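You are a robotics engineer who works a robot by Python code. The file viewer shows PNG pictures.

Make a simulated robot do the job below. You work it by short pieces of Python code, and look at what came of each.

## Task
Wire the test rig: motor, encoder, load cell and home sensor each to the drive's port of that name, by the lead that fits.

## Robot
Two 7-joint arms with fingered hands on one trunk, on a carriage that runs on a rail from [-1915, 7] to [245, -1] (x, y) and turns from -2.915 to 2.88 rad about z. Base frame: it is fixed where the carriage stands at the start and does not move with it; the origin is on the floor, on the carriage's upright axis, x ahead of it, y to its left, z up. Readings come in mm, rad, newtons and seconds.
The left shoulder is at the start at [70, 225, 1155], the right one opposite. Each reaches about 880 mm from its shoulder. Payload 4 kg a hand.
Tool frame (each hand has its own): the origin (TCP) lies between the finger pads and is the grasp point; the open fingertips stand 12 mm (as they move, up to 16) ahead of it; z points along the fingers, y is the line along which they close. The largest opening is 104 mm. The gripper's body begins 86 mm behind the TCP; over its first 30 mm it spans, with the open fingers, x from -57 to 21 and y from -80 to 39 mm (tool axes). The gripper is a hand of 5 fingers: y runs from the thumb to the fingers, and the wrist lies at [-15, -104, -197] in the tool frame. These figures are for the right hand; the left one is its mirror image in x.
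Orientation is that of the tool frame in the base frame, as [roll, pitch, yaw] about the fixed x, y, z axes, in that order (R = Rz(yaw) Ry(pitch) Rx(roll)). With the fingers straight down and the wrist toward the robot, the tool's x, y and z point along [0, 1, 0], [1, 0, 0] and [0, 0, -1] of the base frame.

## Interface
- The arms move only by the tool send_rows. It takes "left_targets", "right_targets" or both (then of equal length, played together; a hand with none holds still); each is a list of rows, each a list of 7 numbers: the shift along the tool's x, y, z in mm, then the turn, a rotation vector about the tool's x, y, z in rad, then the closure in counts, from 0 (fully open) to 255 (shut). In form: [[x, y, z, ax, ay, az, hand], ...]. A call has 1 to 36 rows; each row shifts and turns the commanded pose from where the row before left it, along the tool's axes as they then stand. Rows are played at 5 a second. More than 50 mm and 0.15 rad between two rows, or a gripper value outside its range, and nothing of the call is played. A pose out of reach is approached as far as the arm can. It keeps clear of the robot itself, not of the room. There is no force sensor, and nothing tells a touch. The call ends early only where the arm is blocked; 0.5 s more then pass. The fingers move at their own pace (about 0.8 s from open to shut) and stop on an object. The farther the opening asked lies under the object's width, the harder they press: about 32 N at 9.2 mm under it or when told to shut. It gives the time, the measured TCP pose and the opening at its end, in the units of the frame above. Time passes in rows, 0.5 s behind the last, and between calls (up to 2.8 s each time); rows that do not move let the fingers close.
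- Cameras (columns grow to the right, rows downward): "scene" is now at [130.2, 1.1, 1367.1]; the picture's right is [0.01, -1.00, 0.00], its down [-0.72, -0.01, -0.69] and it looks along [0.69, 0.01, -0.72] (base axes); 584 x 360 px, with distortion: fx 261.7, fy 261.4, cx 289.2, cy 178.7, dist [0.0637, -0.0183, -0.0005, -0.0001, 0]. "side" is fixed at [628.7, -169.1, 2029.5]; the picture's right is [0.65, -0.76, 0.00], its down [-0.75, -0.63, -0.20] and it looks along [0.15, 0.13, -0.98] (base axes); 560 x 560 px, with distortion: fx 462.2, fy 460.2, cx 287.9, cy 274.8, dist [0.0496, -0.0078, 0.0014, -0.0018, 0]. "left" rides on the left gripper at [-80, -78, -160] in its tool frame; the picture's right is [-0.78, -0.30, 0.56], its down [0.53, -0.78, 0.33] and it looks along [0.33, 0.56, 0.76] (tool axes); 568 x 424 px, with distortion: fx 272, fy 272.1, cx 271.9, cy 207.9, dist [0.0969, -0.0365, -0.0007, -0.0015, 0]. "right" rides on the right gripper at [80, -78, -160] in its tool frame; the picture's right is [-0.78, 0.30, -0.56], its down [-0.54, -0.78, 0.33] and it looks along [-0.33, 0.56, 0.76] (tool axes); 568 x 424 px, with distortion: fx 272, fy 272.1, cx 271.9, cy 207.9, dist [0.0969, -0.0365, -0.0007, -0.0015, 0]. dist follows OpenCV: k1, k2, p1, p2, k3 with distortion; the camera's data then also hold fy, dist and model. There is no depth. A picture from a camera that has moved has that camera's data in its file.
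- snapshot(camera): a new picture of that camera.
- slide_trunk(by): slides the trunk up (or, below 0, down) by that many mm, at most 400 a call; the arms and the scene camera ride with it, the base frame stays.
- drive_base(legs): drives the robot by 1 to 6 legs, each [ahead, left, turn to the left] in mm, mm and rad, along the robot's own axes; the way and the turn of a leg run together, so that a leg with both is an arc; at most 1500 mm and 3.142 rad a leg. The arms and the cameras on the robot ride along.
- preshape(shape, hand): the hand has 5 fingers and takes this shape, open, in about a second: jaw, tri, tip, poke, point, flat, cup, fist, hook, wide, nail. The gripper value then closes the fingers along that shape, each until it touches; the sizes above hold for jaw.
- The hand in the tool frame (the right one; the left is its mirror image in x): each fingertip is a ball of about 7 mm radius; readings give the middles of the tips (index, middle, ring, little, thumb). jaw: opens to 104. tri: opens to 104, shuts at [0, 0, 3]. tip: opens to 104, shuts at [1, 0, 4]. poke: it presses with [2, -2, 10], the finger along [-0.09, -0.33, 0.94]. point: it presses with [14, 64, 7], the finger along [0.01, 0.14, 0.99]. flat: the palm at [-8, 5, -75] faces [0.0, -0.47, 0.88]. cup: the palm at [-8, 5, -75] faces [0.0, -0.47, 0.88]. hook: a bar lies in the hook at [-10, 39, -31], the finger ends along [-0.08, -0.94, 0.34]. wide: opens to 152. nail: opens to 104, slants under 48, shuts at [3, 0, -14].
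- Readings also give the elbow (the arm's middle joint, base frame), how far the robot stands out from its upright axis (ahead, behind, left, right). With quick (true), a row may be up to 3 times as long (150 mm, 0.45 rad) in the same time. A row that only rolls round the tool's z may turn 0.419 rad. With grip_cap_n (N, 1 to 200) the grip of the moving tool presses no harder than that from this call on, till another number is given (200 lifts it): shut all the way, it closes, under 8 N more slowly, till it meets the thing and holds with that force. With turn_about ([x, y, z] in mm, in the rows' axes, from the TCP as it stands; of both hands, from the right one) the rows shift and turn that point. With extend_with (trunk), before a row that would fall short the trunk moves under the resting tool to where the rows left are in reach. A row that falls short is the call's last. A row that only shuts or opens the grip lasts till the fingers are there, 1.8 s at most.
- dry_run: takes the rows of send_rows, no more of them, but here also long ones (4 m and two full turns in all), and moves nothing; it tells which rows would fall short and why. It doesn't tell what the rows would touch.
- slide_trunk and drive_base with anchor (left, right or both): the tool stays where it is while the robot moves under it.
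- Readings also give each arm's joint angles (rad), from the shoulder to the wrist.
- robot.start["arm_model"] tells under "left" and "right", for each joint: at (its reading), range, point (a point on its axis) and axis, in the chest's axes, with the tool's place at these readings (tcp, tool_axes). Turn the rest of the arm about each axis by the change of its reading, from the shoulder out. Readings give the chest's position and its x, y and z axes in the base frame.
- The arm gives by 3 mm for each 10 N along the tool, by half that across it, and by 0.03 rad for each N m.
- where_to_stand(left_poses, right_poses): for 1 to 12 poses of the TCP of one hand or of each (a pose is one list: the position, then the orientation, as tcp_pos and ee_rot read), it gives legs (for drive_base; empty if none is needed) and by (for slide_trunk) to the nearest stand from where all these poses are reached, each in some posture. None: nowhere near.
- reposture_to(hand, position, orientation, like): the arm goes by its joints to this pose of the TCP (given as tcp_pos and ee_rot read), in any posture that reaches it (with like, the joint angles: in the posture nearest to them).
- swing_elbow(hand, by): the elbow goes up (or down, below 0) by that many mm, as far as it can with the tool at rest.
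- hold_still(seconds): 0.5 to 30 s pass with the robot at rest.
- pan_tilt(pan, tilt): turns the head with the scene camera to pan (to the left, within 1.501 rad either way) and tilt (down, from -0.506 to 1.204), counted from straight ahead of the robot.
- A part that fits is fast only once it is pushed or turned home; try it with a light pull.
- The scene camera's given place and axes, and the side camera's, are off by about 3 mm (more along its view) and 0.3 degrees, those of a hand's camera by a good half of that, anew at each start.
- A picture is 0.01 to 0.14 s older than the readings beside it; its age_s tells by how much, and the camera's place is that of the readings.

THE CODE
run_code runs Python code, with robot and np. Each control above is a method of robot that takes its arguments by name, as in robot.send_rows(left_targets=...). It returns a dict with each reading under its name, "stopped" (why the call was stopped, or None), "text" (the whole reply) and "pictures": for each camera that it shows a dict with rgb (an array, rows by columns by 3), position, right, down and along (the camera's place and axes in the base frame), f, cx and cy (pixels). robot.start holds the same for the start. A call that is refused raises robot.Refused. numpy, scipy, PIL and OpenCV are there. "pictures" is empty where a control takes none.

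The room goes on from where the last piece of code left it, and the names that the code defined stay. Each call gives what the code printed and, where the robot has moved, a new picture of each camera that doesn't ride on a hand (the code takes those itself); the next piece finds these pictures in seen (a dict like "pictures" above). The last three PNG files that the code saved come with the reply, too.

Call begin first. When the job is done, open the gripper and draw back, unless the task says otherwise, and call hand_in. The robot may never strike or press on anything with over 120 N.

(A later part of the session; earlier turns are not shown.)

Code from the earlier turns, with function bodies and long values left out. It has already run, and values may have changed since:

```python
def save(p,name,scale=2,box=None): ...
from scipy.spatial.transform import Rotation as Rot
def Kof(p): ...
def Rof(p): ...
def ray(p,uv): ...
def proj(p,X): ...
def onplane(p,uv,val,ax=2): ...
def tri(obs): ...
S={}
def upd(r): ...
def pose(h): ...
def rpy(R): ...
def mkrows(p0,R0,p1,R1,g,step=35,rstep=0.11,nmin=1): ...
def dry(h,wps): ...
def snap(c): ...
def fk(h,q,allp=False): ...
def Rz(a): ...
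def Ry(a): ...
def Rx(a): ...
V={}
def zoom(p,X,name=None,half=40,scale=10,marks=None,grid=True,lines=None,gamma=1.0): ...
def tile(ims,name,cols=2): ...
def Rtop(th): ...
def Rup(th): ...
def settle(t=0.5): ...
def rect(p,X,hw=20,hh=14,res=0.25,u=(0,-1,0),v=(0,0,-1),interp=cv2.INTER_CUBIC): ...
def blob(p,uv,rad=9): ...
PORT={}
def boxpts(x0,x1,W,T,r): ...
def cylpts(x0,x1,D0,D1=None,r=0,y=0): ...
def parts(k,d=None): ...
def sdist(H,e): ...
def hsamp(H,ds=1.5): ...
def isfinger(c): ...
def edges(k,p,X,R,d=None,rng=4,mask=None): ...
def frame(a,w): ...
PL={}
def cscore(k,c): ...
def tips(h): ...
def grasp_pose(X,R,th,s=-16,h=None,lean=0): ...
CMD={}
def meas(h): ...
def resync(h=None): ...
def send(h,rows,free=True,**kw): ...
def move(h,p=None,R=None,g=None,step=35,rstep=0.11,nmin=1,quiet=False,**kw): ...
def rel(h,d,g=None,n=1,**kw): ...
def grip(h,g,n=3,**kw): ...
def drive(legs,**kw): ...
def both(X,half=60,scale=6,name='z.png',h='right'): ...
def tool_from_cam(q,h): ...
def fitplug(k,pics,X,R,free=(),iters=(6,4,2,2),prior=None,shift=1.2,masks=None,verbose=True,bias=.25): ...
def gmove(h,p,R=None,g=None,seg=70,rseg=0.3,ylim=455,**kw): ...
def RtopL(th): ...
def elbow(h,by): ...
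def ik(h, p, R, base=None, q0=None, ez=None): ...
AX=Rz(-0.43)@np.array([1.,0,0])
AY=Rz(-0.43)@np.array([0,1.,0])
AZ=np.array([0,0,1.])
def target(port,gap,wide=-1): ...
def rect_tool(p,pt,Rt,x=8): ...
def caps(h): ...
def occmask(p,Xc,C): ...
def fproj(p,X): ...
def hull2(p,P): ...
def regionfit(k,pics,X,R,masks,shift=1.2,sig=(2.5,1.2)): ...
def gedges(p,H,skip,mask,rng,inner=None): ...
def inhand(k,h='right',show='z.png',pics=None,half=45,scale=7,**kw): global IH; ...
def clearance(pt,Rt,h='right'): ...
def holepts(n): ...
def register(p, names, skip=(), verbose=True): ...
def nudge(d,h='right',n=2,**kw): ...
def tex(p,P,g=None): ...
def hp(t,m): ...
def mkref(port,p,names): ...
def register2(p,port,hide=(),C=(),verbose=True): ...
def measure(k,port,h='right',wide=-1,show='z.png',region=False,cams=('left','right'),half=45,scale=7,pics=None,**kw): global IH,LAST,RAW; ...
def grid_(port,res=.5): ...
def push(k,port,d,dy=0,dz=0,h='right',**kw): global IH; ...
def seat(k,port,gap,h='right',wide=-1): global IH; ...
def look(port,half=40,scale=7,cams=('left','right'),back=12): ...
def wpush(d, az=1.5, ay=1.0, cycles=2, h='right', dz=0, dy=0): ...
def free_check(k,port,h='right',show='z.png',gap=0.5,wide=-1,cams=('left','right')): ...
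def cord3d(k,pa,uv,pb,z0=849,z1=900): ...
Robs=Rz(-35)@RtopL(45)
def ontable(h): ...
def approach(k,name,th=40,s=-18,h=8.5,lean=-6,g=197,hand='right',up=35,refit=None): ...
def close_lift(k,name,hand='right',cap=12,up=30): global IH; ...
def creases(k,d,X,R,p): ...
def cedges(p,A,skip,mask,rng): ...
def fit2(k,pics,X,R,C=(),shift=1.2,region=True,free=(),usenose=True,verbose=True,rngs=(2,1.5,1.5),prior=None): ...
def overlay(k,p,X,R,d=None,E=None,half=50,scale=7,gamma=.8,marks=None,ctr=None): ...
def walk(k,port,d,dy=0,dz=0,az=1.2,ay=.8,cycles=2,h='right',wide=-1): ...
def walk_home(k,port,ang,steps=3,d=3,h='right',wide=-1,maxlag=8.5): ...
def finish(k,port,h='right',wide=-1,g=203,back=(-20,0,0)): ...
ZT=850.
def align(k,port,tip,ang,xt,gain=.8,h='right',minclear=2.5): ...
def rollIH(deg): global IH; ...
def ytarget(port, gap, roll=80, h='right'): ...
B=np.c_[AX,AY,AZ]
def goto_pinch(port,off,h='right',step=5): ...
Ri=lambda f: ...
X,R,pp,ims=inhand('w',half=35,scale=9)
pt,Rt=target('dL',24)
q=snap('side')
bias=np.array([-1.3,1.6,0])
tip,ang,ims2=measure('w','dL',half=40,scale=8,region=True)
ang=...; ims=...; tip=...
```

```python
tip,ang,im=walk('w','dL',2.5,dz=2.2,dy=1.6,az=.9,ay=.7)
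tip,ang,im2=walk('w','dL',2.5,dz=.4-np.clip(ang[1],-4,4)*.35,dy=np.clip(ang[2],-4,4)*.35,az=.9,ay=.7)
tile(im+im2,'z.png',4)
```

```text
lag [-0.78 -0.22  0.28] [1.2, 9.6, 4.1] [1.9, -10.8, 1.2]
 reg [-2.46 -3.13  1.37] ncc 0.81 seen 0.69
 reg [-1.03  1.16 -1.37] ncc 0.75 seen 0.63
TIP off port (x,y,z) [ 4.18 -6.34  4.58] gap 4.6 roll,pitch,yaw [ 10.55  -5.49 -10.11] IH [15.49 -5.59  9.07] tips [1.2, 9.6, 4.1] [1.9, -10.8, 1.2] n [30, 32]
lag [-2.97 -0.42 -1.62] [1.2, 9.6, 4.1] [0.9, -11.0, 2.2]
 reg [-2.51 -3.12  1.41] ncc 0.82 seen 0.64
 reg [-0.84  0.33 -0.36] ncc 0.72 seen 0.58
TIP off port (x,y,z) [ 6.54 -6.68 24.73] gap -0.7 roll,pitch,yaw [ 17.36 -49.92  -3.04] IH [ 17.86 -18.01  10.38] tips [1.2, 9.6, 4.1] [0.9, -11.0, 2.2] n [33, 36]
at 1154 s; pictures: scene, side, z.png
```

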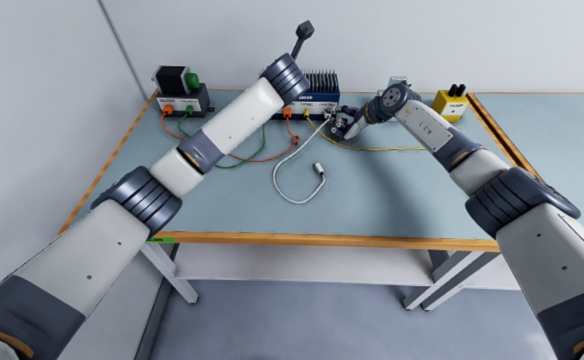

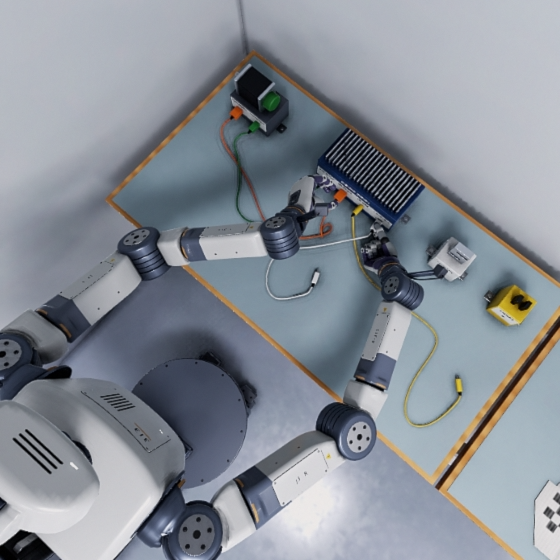

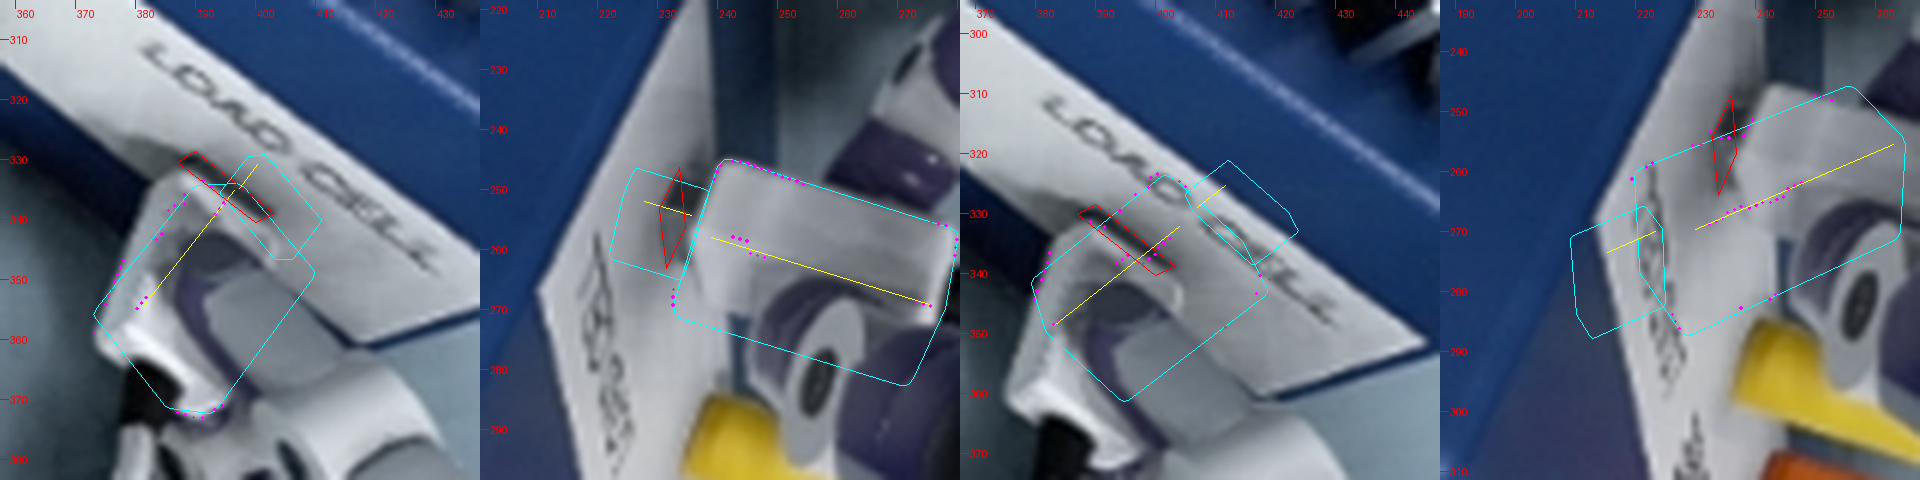

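```python
def wmeas(port,gap,h='right',show=None,half=40,scale=6):
    seat('w',port,gap,h)
    pr=lambda X,R:np.r_[((X-PORT[port])@np.c_[AY,AZ])/.5,Rot.from_matrix(R@frame(AX,-AY).T).as_rotvec()/.08]
    return measure('w',port,h=h,usenose=False,region=False,show=show,half=half,scale=scale,prior=pr)
def wwalk(port,d,dy=0,dz=0,az=.9,ay=.7,cycles=2,h='right'):
    gap=-(LAST[0]-PORT[port])@AX
    wpush(d,az=az,ay=ay,cycles=cycles,h=h,dy=dy,dz=dz)
    return wmeas(port,max(0,gap-max(d,0)*.5),h)
tip,ang,im=wmeas('dL',4.2,show='z.png',scale=8)
```

```text
reg [-2.43 -3.18  1.34] ncc 0.81 seen 0.67
 reg [-0.85  0.3  -0.3 ] ncc 0.73 seen 0.61
TIP off port (x,y,z) [ 4.94  0.57 -0.59] gap 4.0 roll,pitch,yaw [-1.17  4.13  4.01] IH [10.26 -0.56 13.43] tips [1.2, 9.6, 4.1] [0.9, -11.0, 2.2] n [54, 31]
at 1154 s; pictures: scene, side, z.png
```

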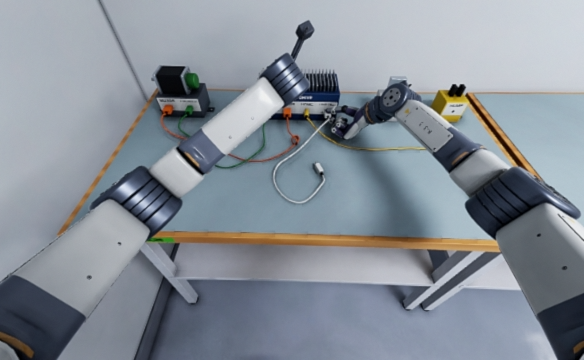

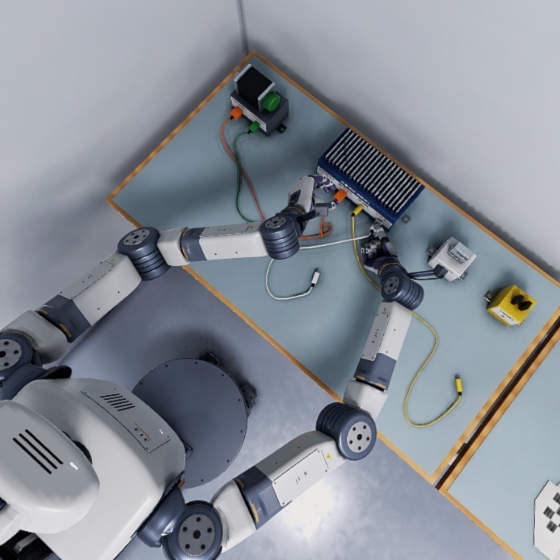

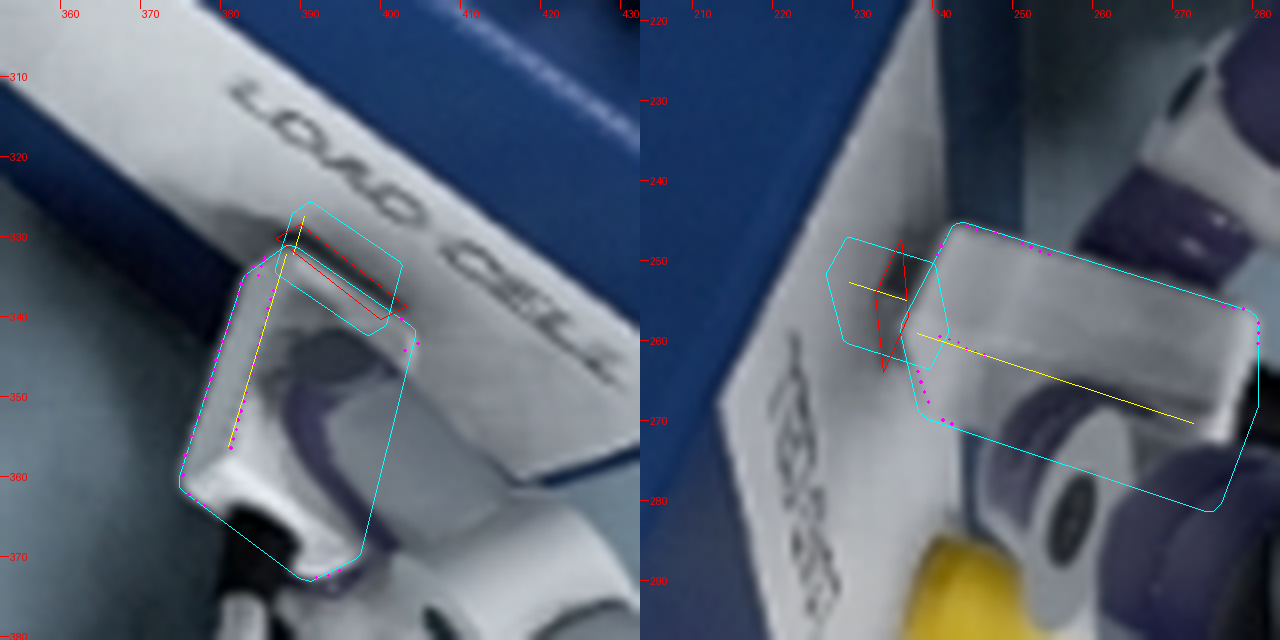

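```python
tip,ang,im=wwalk('dL',2,dy=2.0,dz=-1.8)
tip,ang,im2=wwalk('dL',2.5,dz=.3-np.clip(ang[1],-4,4)*.35,dy=np.clip(ang[2],-4,4)*.35)
tile(im+im2,'z.png',4)
```

```text
lag [-1.58 -1.19 -0.42] [1.2, 9.3, 4.4] [2.3, -12.6, 3.5]
 reg [-2.42 -3.09  1.4 ] ncc 0.81 seen 0.56
 reg [-1.23  0.64 -0.18] ncc 0.69 seen 0.56
TIP off port (x,y,z) [ 7.39  0.44 -0.3 ] gap 1.6 roll,pitch,yaw [ 0.62  3.73 -0.2 ] IH [11.54 -2.44 12.29] tips [1.2, 9.3, 4.4] [2.3, -12.6, 3.5] n [51, 30]
lag [-2.48 -1.01 -0.51] [1.2, 9.3, 4.4] [1.2, -12.0, 2.7]
 reg [-2.76 -1.44  0.53] ncc 0.81 seen 0.52
 reg [-1.64 -0.67 -1.22] ncc 0.70 seen 0.51
TIP off port (x,y,z) [ 8.64  0.28 -0.33] gap 0.4 roll,pitch,yaw [ 0.89  2.19 -0.08] IH [10.6  -3.14 11.41] tips [1.2, 9.3, 4.4] [1.2, -12.0, 2.7] n [48, 40]
at 1162 s; pictures: scene, side, z.png
```

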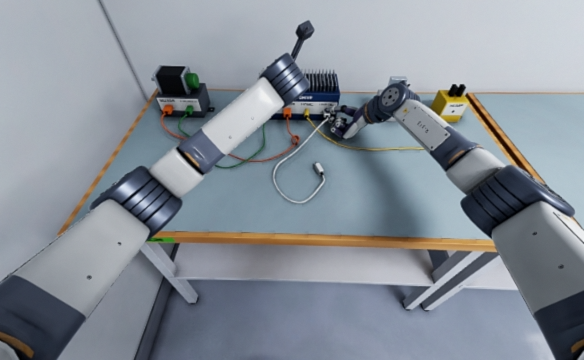

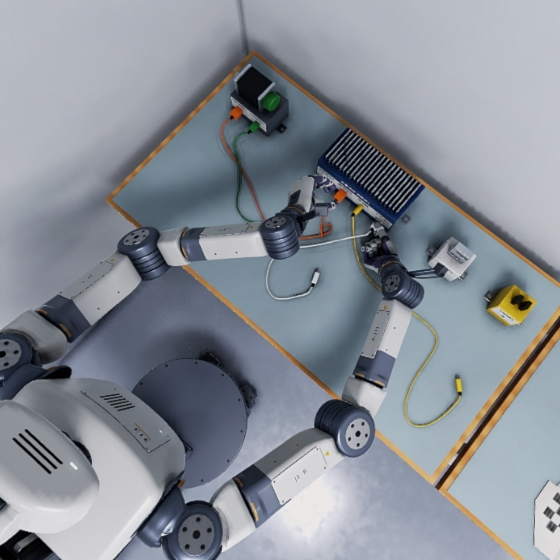

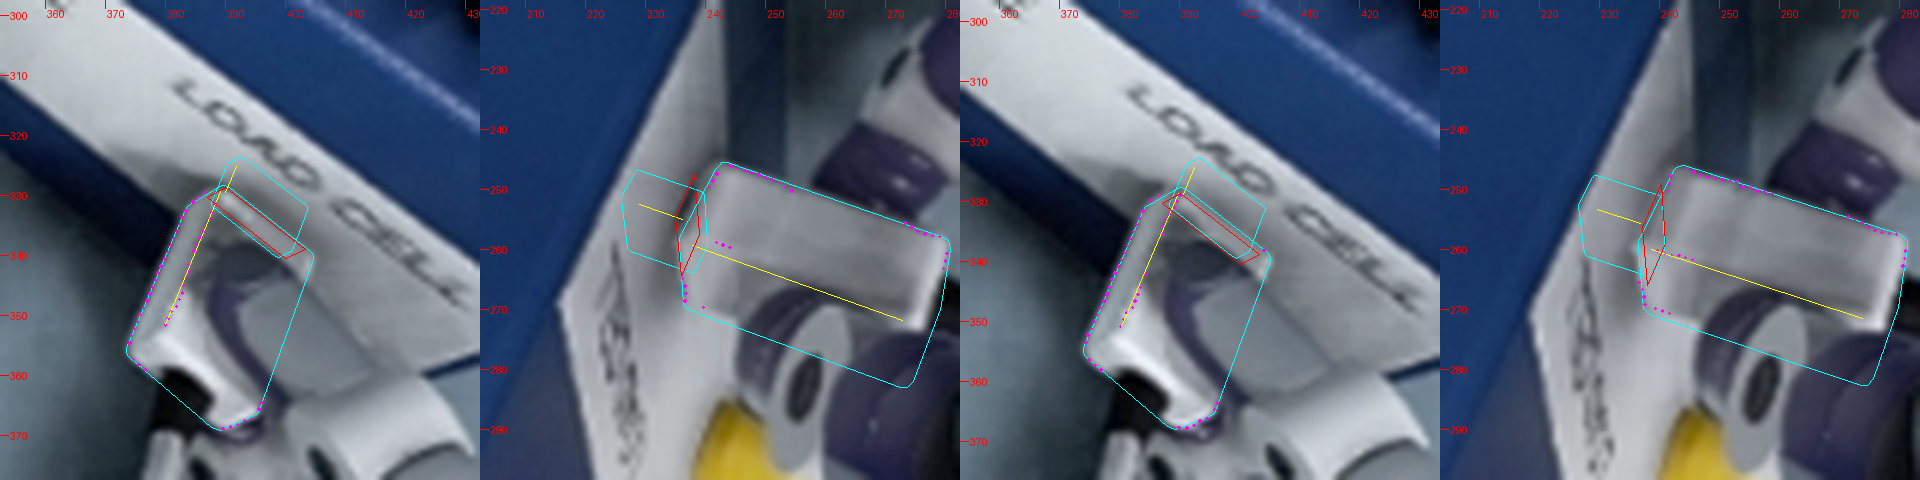

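```python
def free_check(k,port,h='right',show='z.png',gap=0.3,wide=-1,cams=('left','right')):
    settle();body,nose,boot=parts(k);X0=PORT[port]-AX*gap;R0=frame(AX,wide*AY);C=caps(h)
    pics=[snap(c) for c in cams];pics=[register2(p,port,[hull2(p,X0+body@R0.T)],C) for p in pics]
    X,R,d,pp,E=fit2(k,pics,X0,R0,C,shift=.15,usenose=False,verbose=False,region=k!='w',rngs=(3,2,1.5),prior=lambda X,R:np.r_[((X-PORT[port])@np.c_[AY,AZ])/.4])
    print(port,'free gap %.2f'%((PORT[port]-X)@AX),'off',(X-PORT[port])[1:],'ang',np.degrees(Rot.from_matrix(R@R0.T).as_rotvec()))
    ims=[overlay(k,p,X,R,d,e,half=40,scale=6) for p,e in zip(pp,E)]+[zoom(p,X-R[:,0]*12,half=40,scale=6,gamma=.6 if k!='w' else 1.1) for p in pp]
    if show: tile(ims,show,4)
    return X,R,ims
grip('right',255,n=3,grip_cap_n=15)
tip,ang,im=wwalk('dL',2.2,dz=-.4,dy=0,cycles=1)
ims=finish('w','dL',back=(-10,-12,2),g=207);tile(ims,'z.png',4)
```

```text
right width 7.7 tips [1.2, 9.3, 4.4] [-8.4, -1.8, -59.3] [-0.1, -12.9, 2.3]
lag [-3.58 -0.8   0.69] [1.2, 9.3, 4.4] [-0.1, -12.9, 2.3]
 reg [-2.87 -1.44  0.7 ] ncc 0.78 seen 0.50
 reg [-1.14  0.59  0.51] ncc 0.69 seen 0.51
TIP off port (x,y,z) [ 8.69  0.33 -0.21] gap 0.3 roll,pitch,yaw [0.91 2.01 0.06] IH [ 8.84 -3.6  10.17] tips [1.2, 9.3, 4.4] [-0.1, -12.9, 2.3] n [48, 39]
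lag [-5.78 -1.2   0.59] [1.2, 9.3, 4.4] [0.4, -12.1, 3.0]
right width 7.7 tips [0.2, 9.9, 4.2] [-8.4, -2.7, -57.9] [1.1, -12.4, 3.1]
right at [1049.4 -109.   890.5] err [ 0.19 -1.52  0.58] rot err 0.002 w 7.2 elbow [616.9, -330.6, 1031.8]
right width 18.3 tips [0.3, 17.7, 5.0] [-8.0, -3.9, -47.3] [0.8, -17.9, 2.8]
 reg [-2.08 -1.77  1.25] ncc 0.80 seen 0.68
 reg [-0.83  0.8  -0.17] ncc 0.76 seen 0.63
dL free gap 0.39 off [ 0.16 -0.18] ang [ 0.74  2.53 -0.48]
at 1173 s; pictures: scene, side, z.png
```

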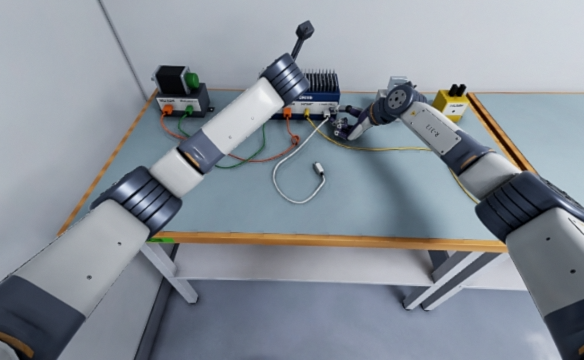

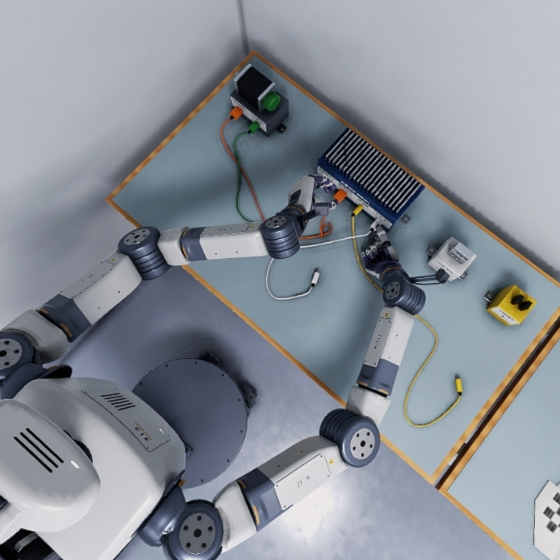

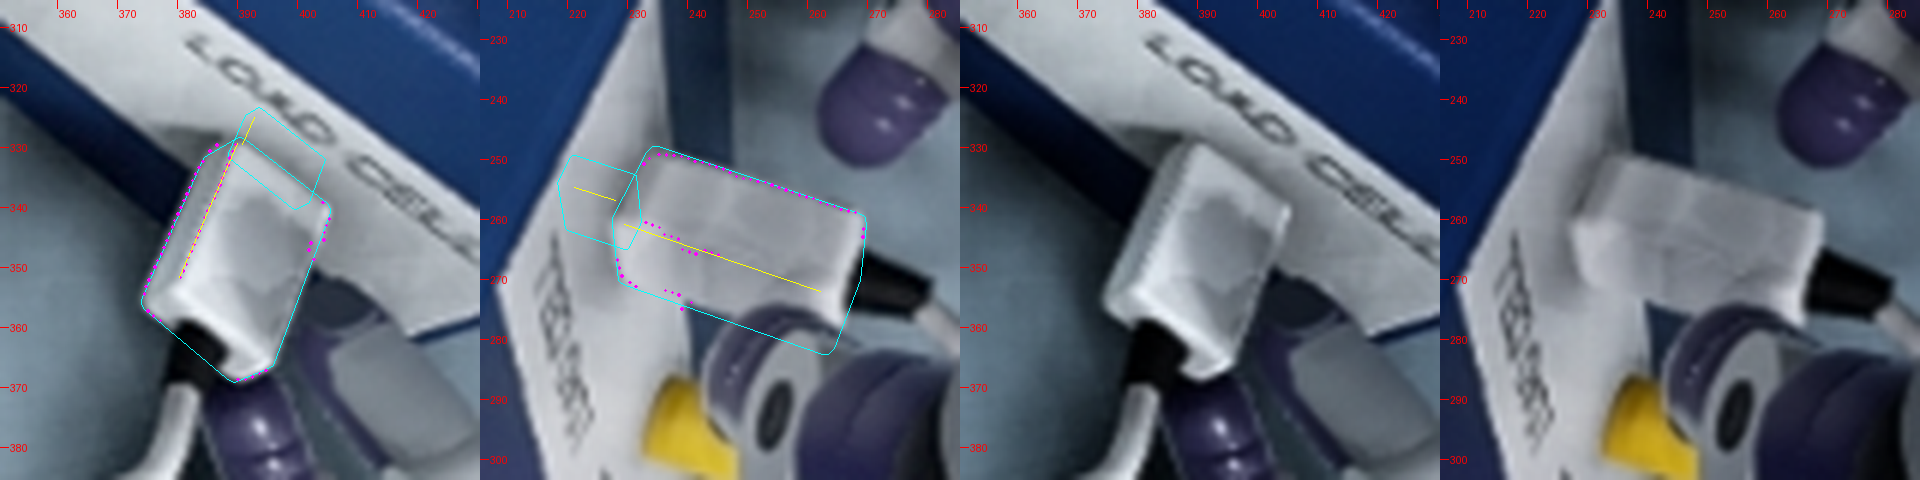

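```python
nudge((11.5,12,-3),n=5,quiet=True)
t=tips('right')[[0,4]];print((t-PORT['dL'])@B,clearance(*CMD['right']))
grip('right',255,n=4,grip_cap_n=15)
tip,ang,im=wmeas('dL',.3)
tip,ang,im=wwalk('dL',6.5,dz=.4-np.clip(ang[1],-4,4)*.35,dy=np.clip(ang[2],-4,4)*.35,cycles=2,az=1.1,ay=.8)
tile(im,'z.png',4)
```

```text
[[-14.97  -1.31 -22.14]
 [-15.47   0.22  13.5 ]] 5.8088733808554025
right width 7.2 tips [0.6, 8.1, 3.6] [-8.4, -3.4, -56.1] [-0.2, -13.6, 1.7]
 reg [-2.35 -1.48  1.71] ncc 0.79 seen 0.54
 reg [-0.62 -0.1  -1.21] ncc 0.69 seen 0.52
TIP off port (x,y,z) [ 8.75  0.24 -0.41] gap 0.2 roll,pitch,yaw [-0.18  1.8  -0.18] IH [12.45 -4.   12.57] tips [0.6, 8.1, 3.6] [-0.2, -13.6, 1.7] n [46, 47]
lag [-4.11  0.37  1.3 ] [0.5, 9.2, 4.1] [-0.8, -12.6, 1.7]
 reg [-3.07 -2.18  1.92] ncc 0.78 seen 0.50
 reg [-0.2   0.07 -0.92] ncc 0.66 seen 0.50
TIP off port (x,y,z) [ 8.73  0.37 -0.42] gap 0.3 roll,pitch,yaw [0.   1.31 0.07] IH [ 7.01 -4.08  8.96] tips [0.5, 9.2, 4.1] [-0.8, -12.6, 1.7] n [45, 42]
at 1181 s; pictures: scene, side, z.png
```

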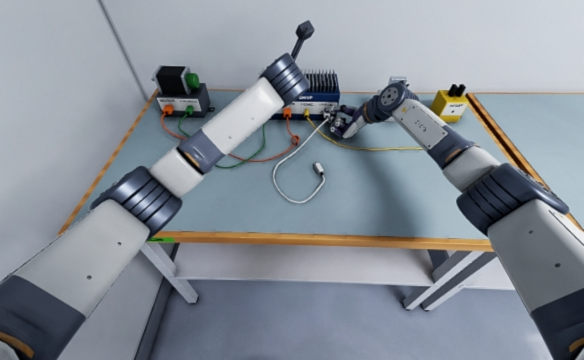

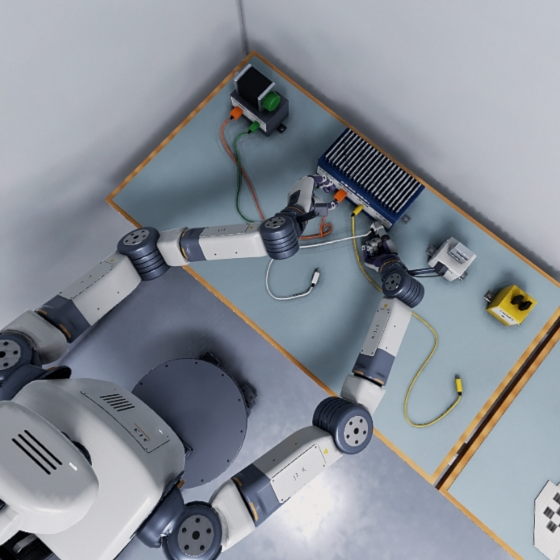

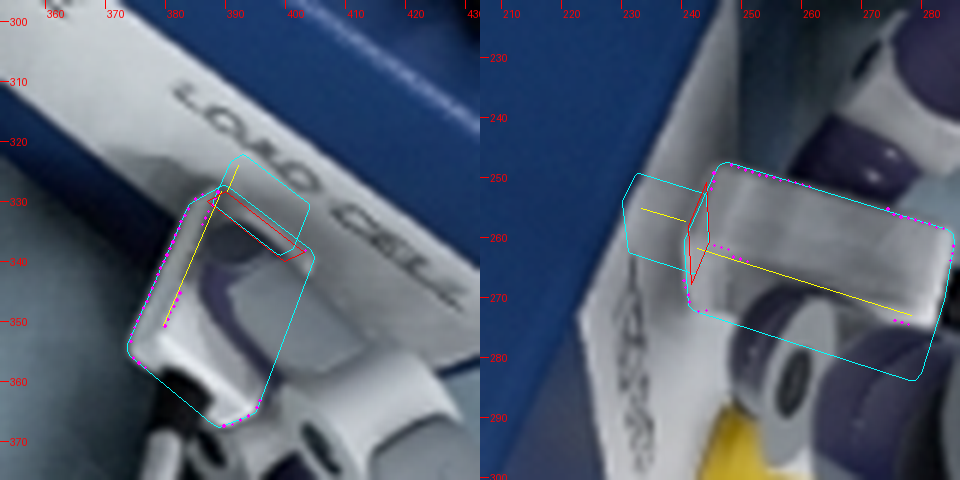

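```python
nudge((-4.5,0,.5),n=3,quiet=True);grip('right',207,n=4);nudge((-10,-12,3),n=4,quiet=True)
X,R,ims=free_check('w','dL',show=None)
nudge((-3,-18,10),n=3,quiet=True);nudge((-8,-15,22),n=3,quiet=True)
gmove('right',CMD['right'][0]+[-50,-10,60],None)
gmove('left',[990,120,1080],Robs)
gmove('right',[800,-130,960],Rz(40)@Rx(-5)@Rtop(30),rseg=.2,g=203)
gmove('right',[790,-110,910],Rz(30)@Rx(-5)@Rtop(30),rseg=.2);print(S['right_joint angles'])
settle();V['w4']=snap('right');save(V['w4'],'a.png',2);tile(ims,'z.png',4)
```

```text
right width 20.5 tips [-0.4, 17.0, 3.6] [-8.6, -4.1, -46.6] [-0.8, -18.2, 2.9]
 reg [-2.84 -2.25  1.05] ncc 0.80 seen 0.67
 reg [-0.99  0.43  0.41] ncc 0.73 seen 0.62
dL free gap 0.13 off [ 0.16 -0.36] ang [ 0.18  1.78 -0.1 ]
right at [ 982.2 -162.2  984.5] err [0.83 0.21 0.3 ] rot err 0.003 w 20.6 elbow [568.0, -433.2, 1059.1]
left at [ 990.1  121.  1080.4] err [0.1 1.  0.4] rot err 0.008 w 22.2 elbow [618.5, 317.7, 1041.3]
right at [ 797.8 -129.8  961.2] err [-2.2  0.2  1.2] rot err 0.003 w 20.6 elbow [588.5, -427.3, 1122.6]
right at [ 791.  -109.7  909. ] err [ 1.   0.3 -1. ] rot err 0.005 w 20.6 elbow [624.3, -374.9, 1130.2]
[1.506, 0.536, -1.806, 2.086, -2.519, 1.822, -0.361]
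at 1200 s; pictures: scene, side, a.png, z.png
```

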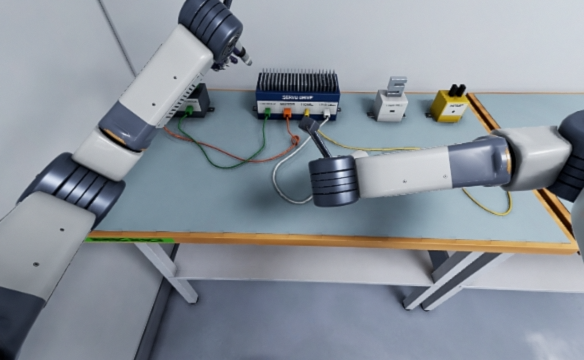

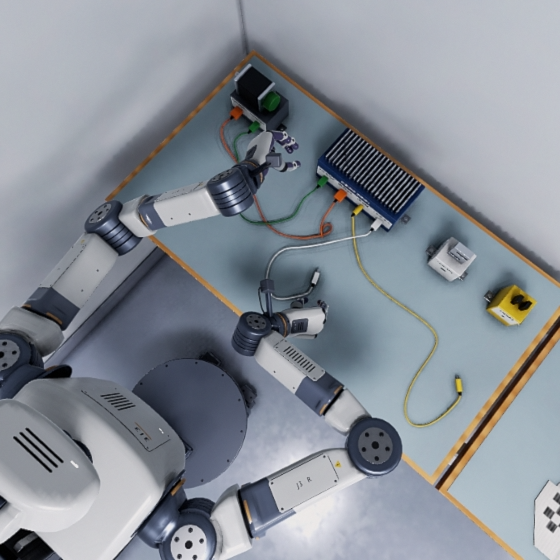

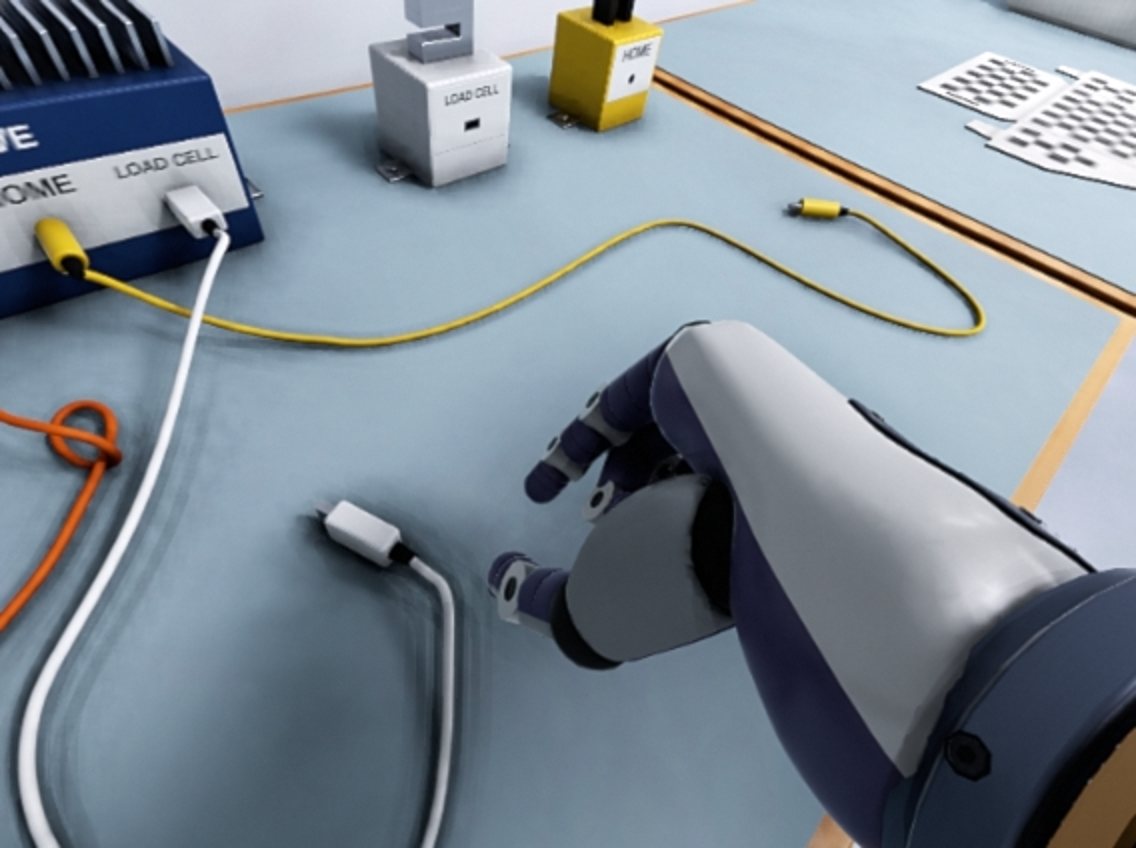

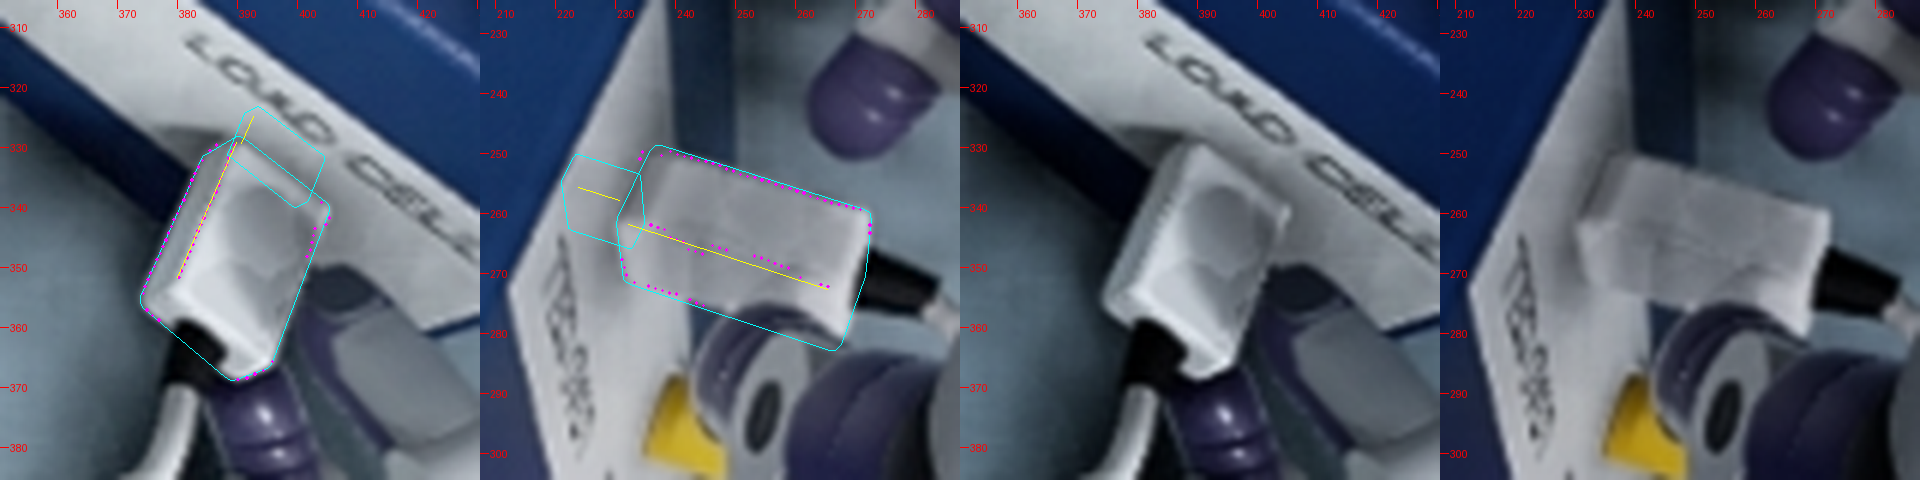

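```python
gmove('right',[815,-85,900],Rz(20)@Rx(-12)@Rtop(30),rseg=.2);print(S['right_joint angles'])
settle();V['w5']=snap('right')
ims=[]
a=onplane(V['w4'],(166.5,256),ZT+14);b=onplane(V['w4'],(195,273),ZT+14);ax=(a-b)/np.linalg.norm(a-b)
for wv,hh in ((np.cross([0,0,1.],ax),6.2),(np.array([0,0,1.]),8.2)):
    R=frame(ax,wv);a[2]=ZT+hh
    X,R,d,pp,E=fit2('w',[V['w4'],V['w5']],a,R,caps('right'),prior=ontable(hh));print(np.degrees(np.arctan2(R[1,0],R[0,0])));PL['wB%d'%hh]=(X,R)
    ims+=[overlay('w',p,X,R,d,e,half=35,scale=8) for p,e in zip(pp,E)]
tile(ims,'z.png')
```

```text
right at [816.3 -83.3 898. ] err [ 1.3  1.7 -2. ] rot err 0.005 w 20.6 elbow [651.9, -296.1, 1145.5]
[1.55, 0.284, -1.92, 1.834, -2.403, 1.932, -0.209]
w X [864.14 -67.35 855.19] axis [0.94 0.35 0.  ] wide [-0.32  0.88 -0.34] {} n [[49, 10], [61, 13]] bias [-0.25  0.07] sh [0.56 0.51]
20.27192166153704
w X [863.53 -66.19 857.71] axis [ 0.94  0.34 -0.01] wide [ 0.01 -0.    1.  ] {} n [[55, 8], [64, 19]] bias [-0.12 -0.1 ] sh [0.88 0.93]
19.93120214590991
at 1203 s; pictures: scene, side, z.png
```

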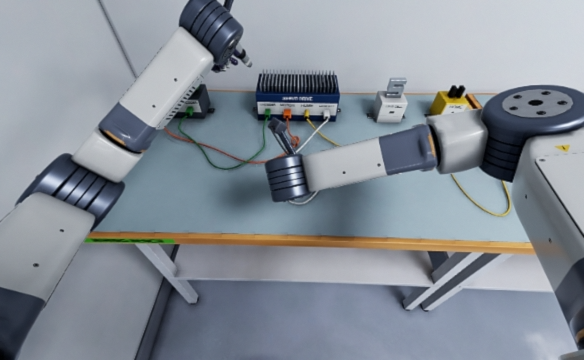

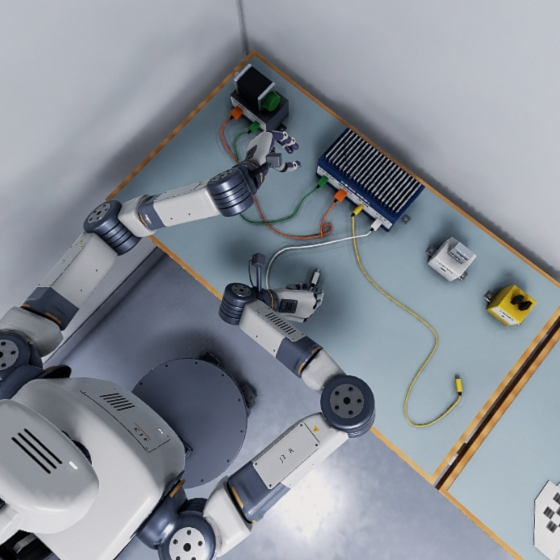

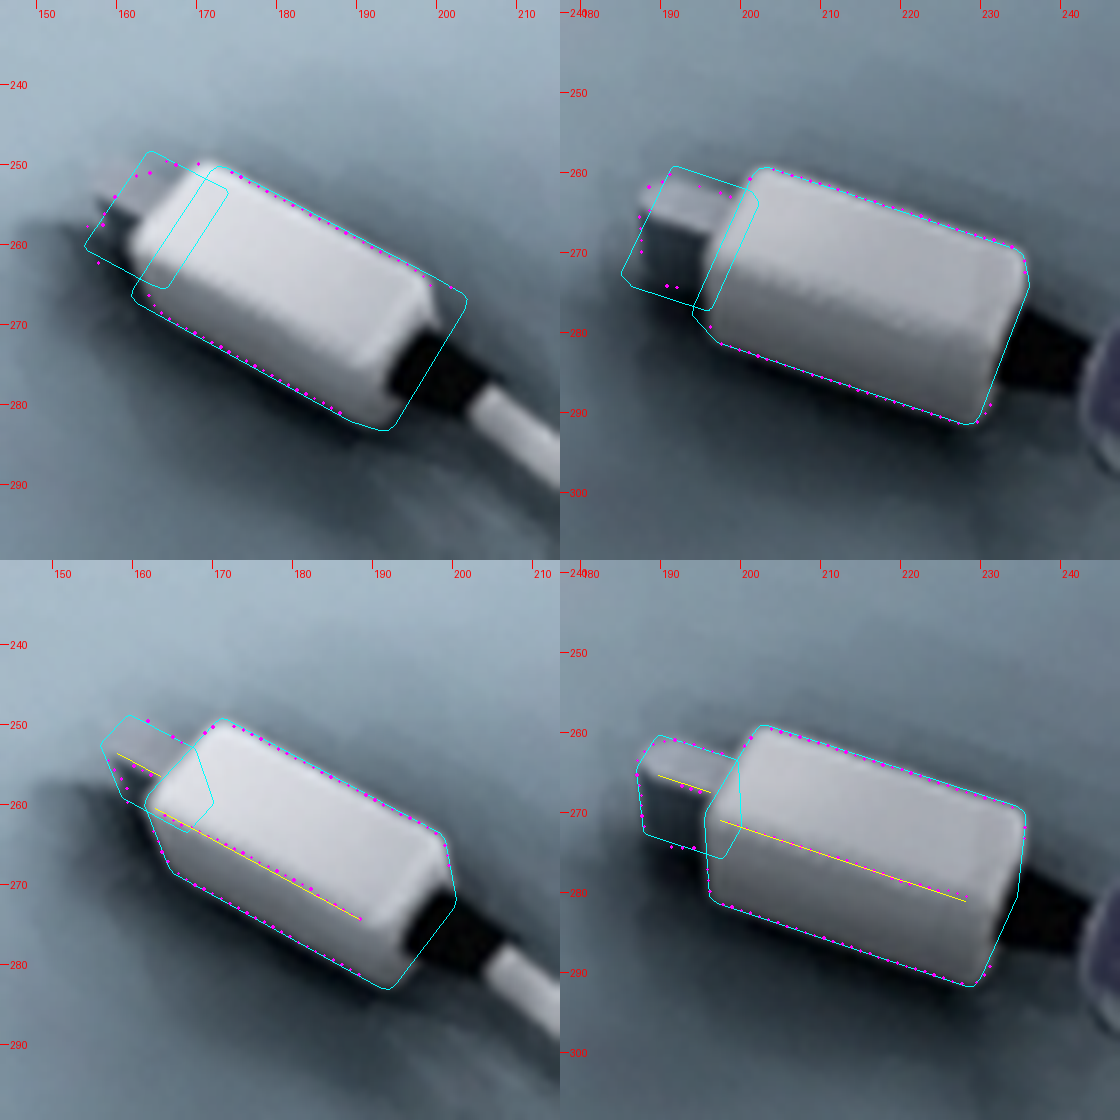

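```python
PL['wB']=PL['wB8']
rel('right',(0,0,25))
drive([[0,0,-.25]],anchor='both');print(S['left_elbow'],S['right_elbow'])
X,R=PL['wB'];pg,Rg=grasp_pose(X,R,37,-18.5,ZT+10,-10)
gmove('right',pg+[-15,-5,40],Rg,rseg=.2,g=207);settle();q=snap('right')
X,R,d,pp,E=fit2('w',[q],X,R,caps('right'),prior=ontable(8.2));PL['wB']=(X,R)
im=approach('w','wB',th=37,s=-19,h=10,lean=-10,g=207)
im.save('z.png')
```

```text
right at [816.7 -83.4 924.6] err [1.44 1.26 0.  ] rot err 0.003 w 20.6 elbow [650.8, -291.4, 1182.7]
[244.2, -2.9, -0.231] [725.0, 2346.0, 500.0, 656.0]
[648.7, 335.4, 1026.1] [599.4, -286.0, 1176.6]
right at [827.4 -80.7 900.5] err [-1.77 -2.96 -2.02] rot err 0.002 w 20.6 elbow [598.1, -290.6, 1157.3]
w X [864.66 -67.23 857.05] axis [0.92 0.38 0.07] wide [-0.13  0.14  0.98] {} n [[37, 11]] bias [-0.3] sh [0.72]
right at [845.2 -75.6 897.1] err [-0.03 -0.73 -0.42] rot err 0.006 w 20.6 elbow [596.1, -289.1, 1156.3]
[1.597, -0.019, -1.993, 1.592, -2.471, 1.642, -0.248]
right at [846.  -74.1 870.3] err [ 0.77  0.77 -0.22] rot err 0.004 w 20.6 elbow [597.4, -286.5, 1136.9]
right at [844.7 -74.5 864. ] err [-0.53  0.37  1.48] rot err 0.006 w 20.5 elbow [599.5, -285.4, 1133.3]
tips in plug frame [[-19.01   5.59  17.34]
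 [-18.7    6.71 -17.27]] heights [14.26  9.29]
at 1212 s; pictures: scene, side, z.png
```

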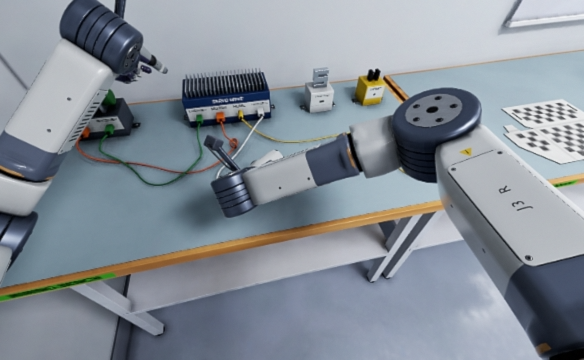

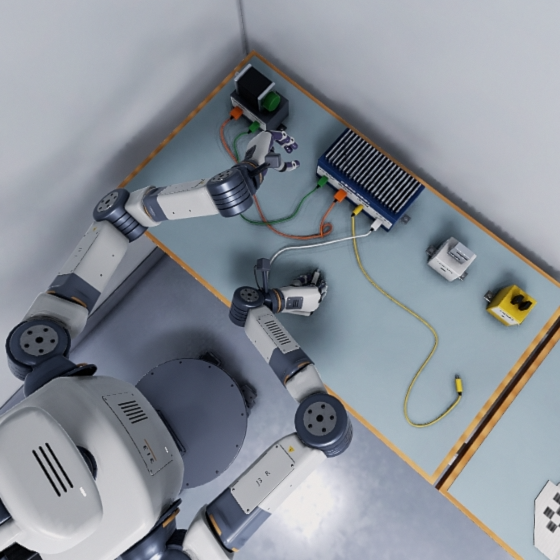

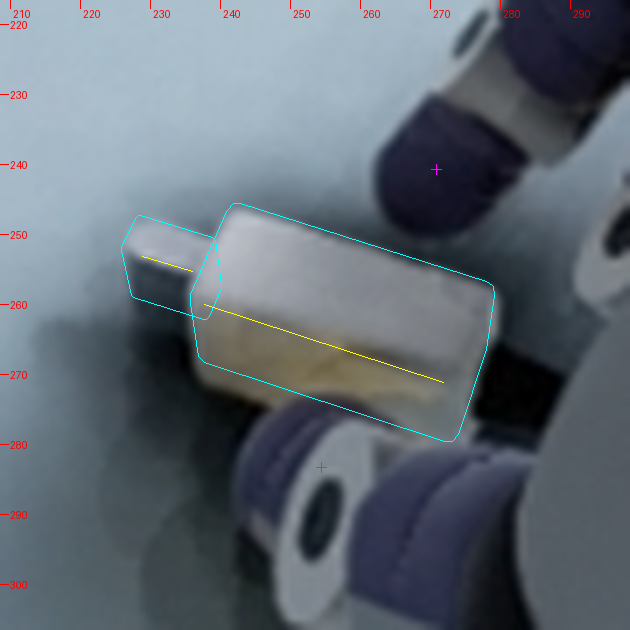

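```python
PL['wB']=PL['wB8']
move('right',CMD['right'][0]-PL['wB'][1][:,2]*1,step=1,free=False,quiet=True)
X,R,pp,ims=close_lift('w','wB',cap=12,up=30);t=tips('right')[[0,4]];print((t-X)@R)
ims[0].save('z.png');pt,Rt=target('lc',40);print(clearance(pt,Rt),ik('right',pt,Rt),ik('left',np.array([1005,-185,1000.]),Robs))
p0,R0=CMD['right'];w=Rot.from_matrix(R0.T@Rt).as_rotvec();Ri=lambda f:R0@Rot.from_rotvec(w*f).as_matrix()
gmove('right',[860,-150,950],Ri(.3),rseg=.2,step=25)
gmove('right',[910,-260,970],Ri(.7),rseg=.2,step=25)
gmove('right',pt+[-30,0,50],Rt,rseg=.2,step=25)
```

```text
right width 4.6 tips [4.0, 9.1, 4.9] [-9.2, -3.2, -57.0] [1.3, -11.8, 2.8]
right at [844.6 -73.9 893.2] err [-0.29  0.03  0.68] rot err 0.005 w 5.9 elbow [595.6, -290.5, 1145.2]
w X [865.38 -69.48 881.38] axis [0.97 0.01 0.25] wide [-0.25 -0.12  0.96] {} n [[19, 6]] bias [0.02] sh [0.81]
in hand [ 9.42  1.81 21.85] axis [0.83 0.4  0.39] wide [ 0.35  0.18 -0.92] tips [1.6, 10.6, 3.7] [2.1, -13.1, 3.4]
[[-10.14  16.13  11.08]
 [-19.35  12.34 -10.44]]
-12.180520739615986 (array([ 1.35,  0.17, -2.49,  0.12, -2.7 , -1.  ,  0.97]), np.float64(17.857796865025563), array([ 567.29, -352.64, 1069.56]), array([ 855.92, -462.89,  984.01])) (array([ 1.2 , -0.1 , -0.94,  0.98, -0.05, -1.51,  2.2 ]), np.float64(0.0004764004347459839), array([ 662.12,   82.03, 1050.74]), array([ 822.13, -184.59, 1128.79]))
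right at [ 861.  -148.   949.2] err [ 1.   2.  -0.8] rot err 0.003 w 5.1 elbow [544.8, -427.4, 1165.0]
right at [ 910.3 -260.2  968.4] err [ 0.3 -0.2 -1.6] rot err 0.005 w 5.6 elbow [474.6, -499.3, 1134.9]
right at [ 977.6 -319.9  942.2] err [-2.11  0.47  2.02] rot err 0.004 w 5.6 elbow [536.5, -420.7, 1070.6]
at 1225 s; pictures: scene, side, z.png
```

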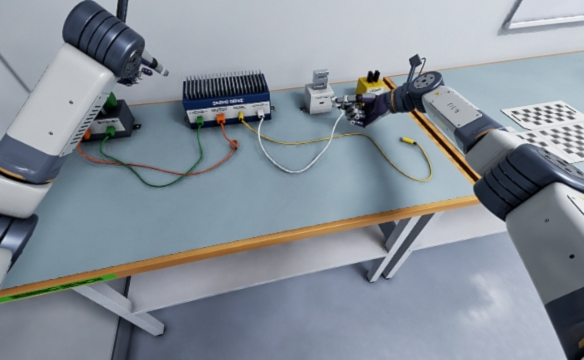

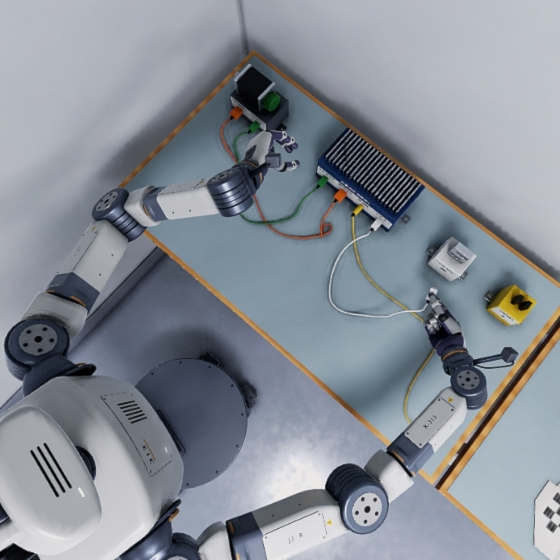

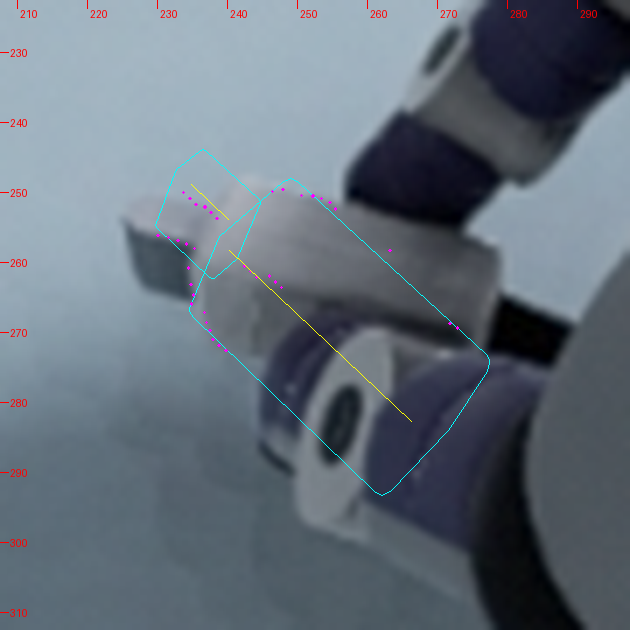

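```python
IH=(np.array([13,-3.5,17.]),frame(np.array([.8,0,.6]),np.array([.6,.1,-.8])))
settle();X,R,pp,ims=inhand('w',pics=[snap('right')],region=False,rngs=(4,3,2,1.5),show=None,prior=lambda X,R:np.r_[((tips('right')[[0,4]].mean(0)-X)@R[:,2])/.7])
pt,Rt=target('lc',40);print(clearance(pt,Rt));ims[0].save('z.png')
assert abs(IH[1][1,0])<.15
gmove('right',pt+[-15,0,40],Rt,rseg=.2,step=25)
gmove('left',[990,-120,1060],Robs)
gmove('left',[1000,-185,995],Robs)
X,R,pp,ims2=inhand('w',region=False,rngs=(4,3,2,1.5),half=35,scale=9,show=None);tile(ims+ims2,'z.png',3);save(pp[0],'a.png',2)
pt,Rt=target('lc',24);print(clearance(pt,Rt))
```

```text
w X [ 995.28 -305.02  948.7 ] axis [0.9  0.31 0.3 ] wide [ 0.29 -0.95  0.12] {} n [[23, 19]] bias [-0.06] sh [0.22]
in hand [11.34 -3.68 20.3 ] axis [0.77 0.03 0.64] wide [ 0.63  0.18 -0.76] tips [1.6, 10.6, 3.7] [2.4, -12.5, 3.7]
5.985234698083445
right at [ 990.5 -315.4  930. ] err [ 0.23 -2.57  0.28] rot err 0.004 w 5.6 elbow [529.4, -429.0, 1091.2]
left at [ 990.8 -122.5 1060.8] err [ 0.8 -2.5  0.8] rot err 0.002 w 22.2 elbow [677.9, 134.5, 1046.8]
left at [ 999.  -186.2  993.6] err [-1.  -1.2 -1.4] rot err 0.003 w 22.2 elbow [668.1, 90.8, 1050.2]
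w X [1012.66 -306.25  933.06] axis [ 1.   -0.04  0.04] wide [-0.04 -1.    0.08] {} n [[47, 21], [29, 21]] bias [-0.04 -0.1 ] sh [1.27 1.19]
in hand [13.03 -3.86 19.38] axis [ 0.79 -0.01  0.61] wide [ 0.61  0.09 -0.79] tips [1.6, 10.6, 3.7] [1.3, -13.1, 2.5]
5.349926866711371
at 1235 s; pictures: scene, side, z.png, a.png
```

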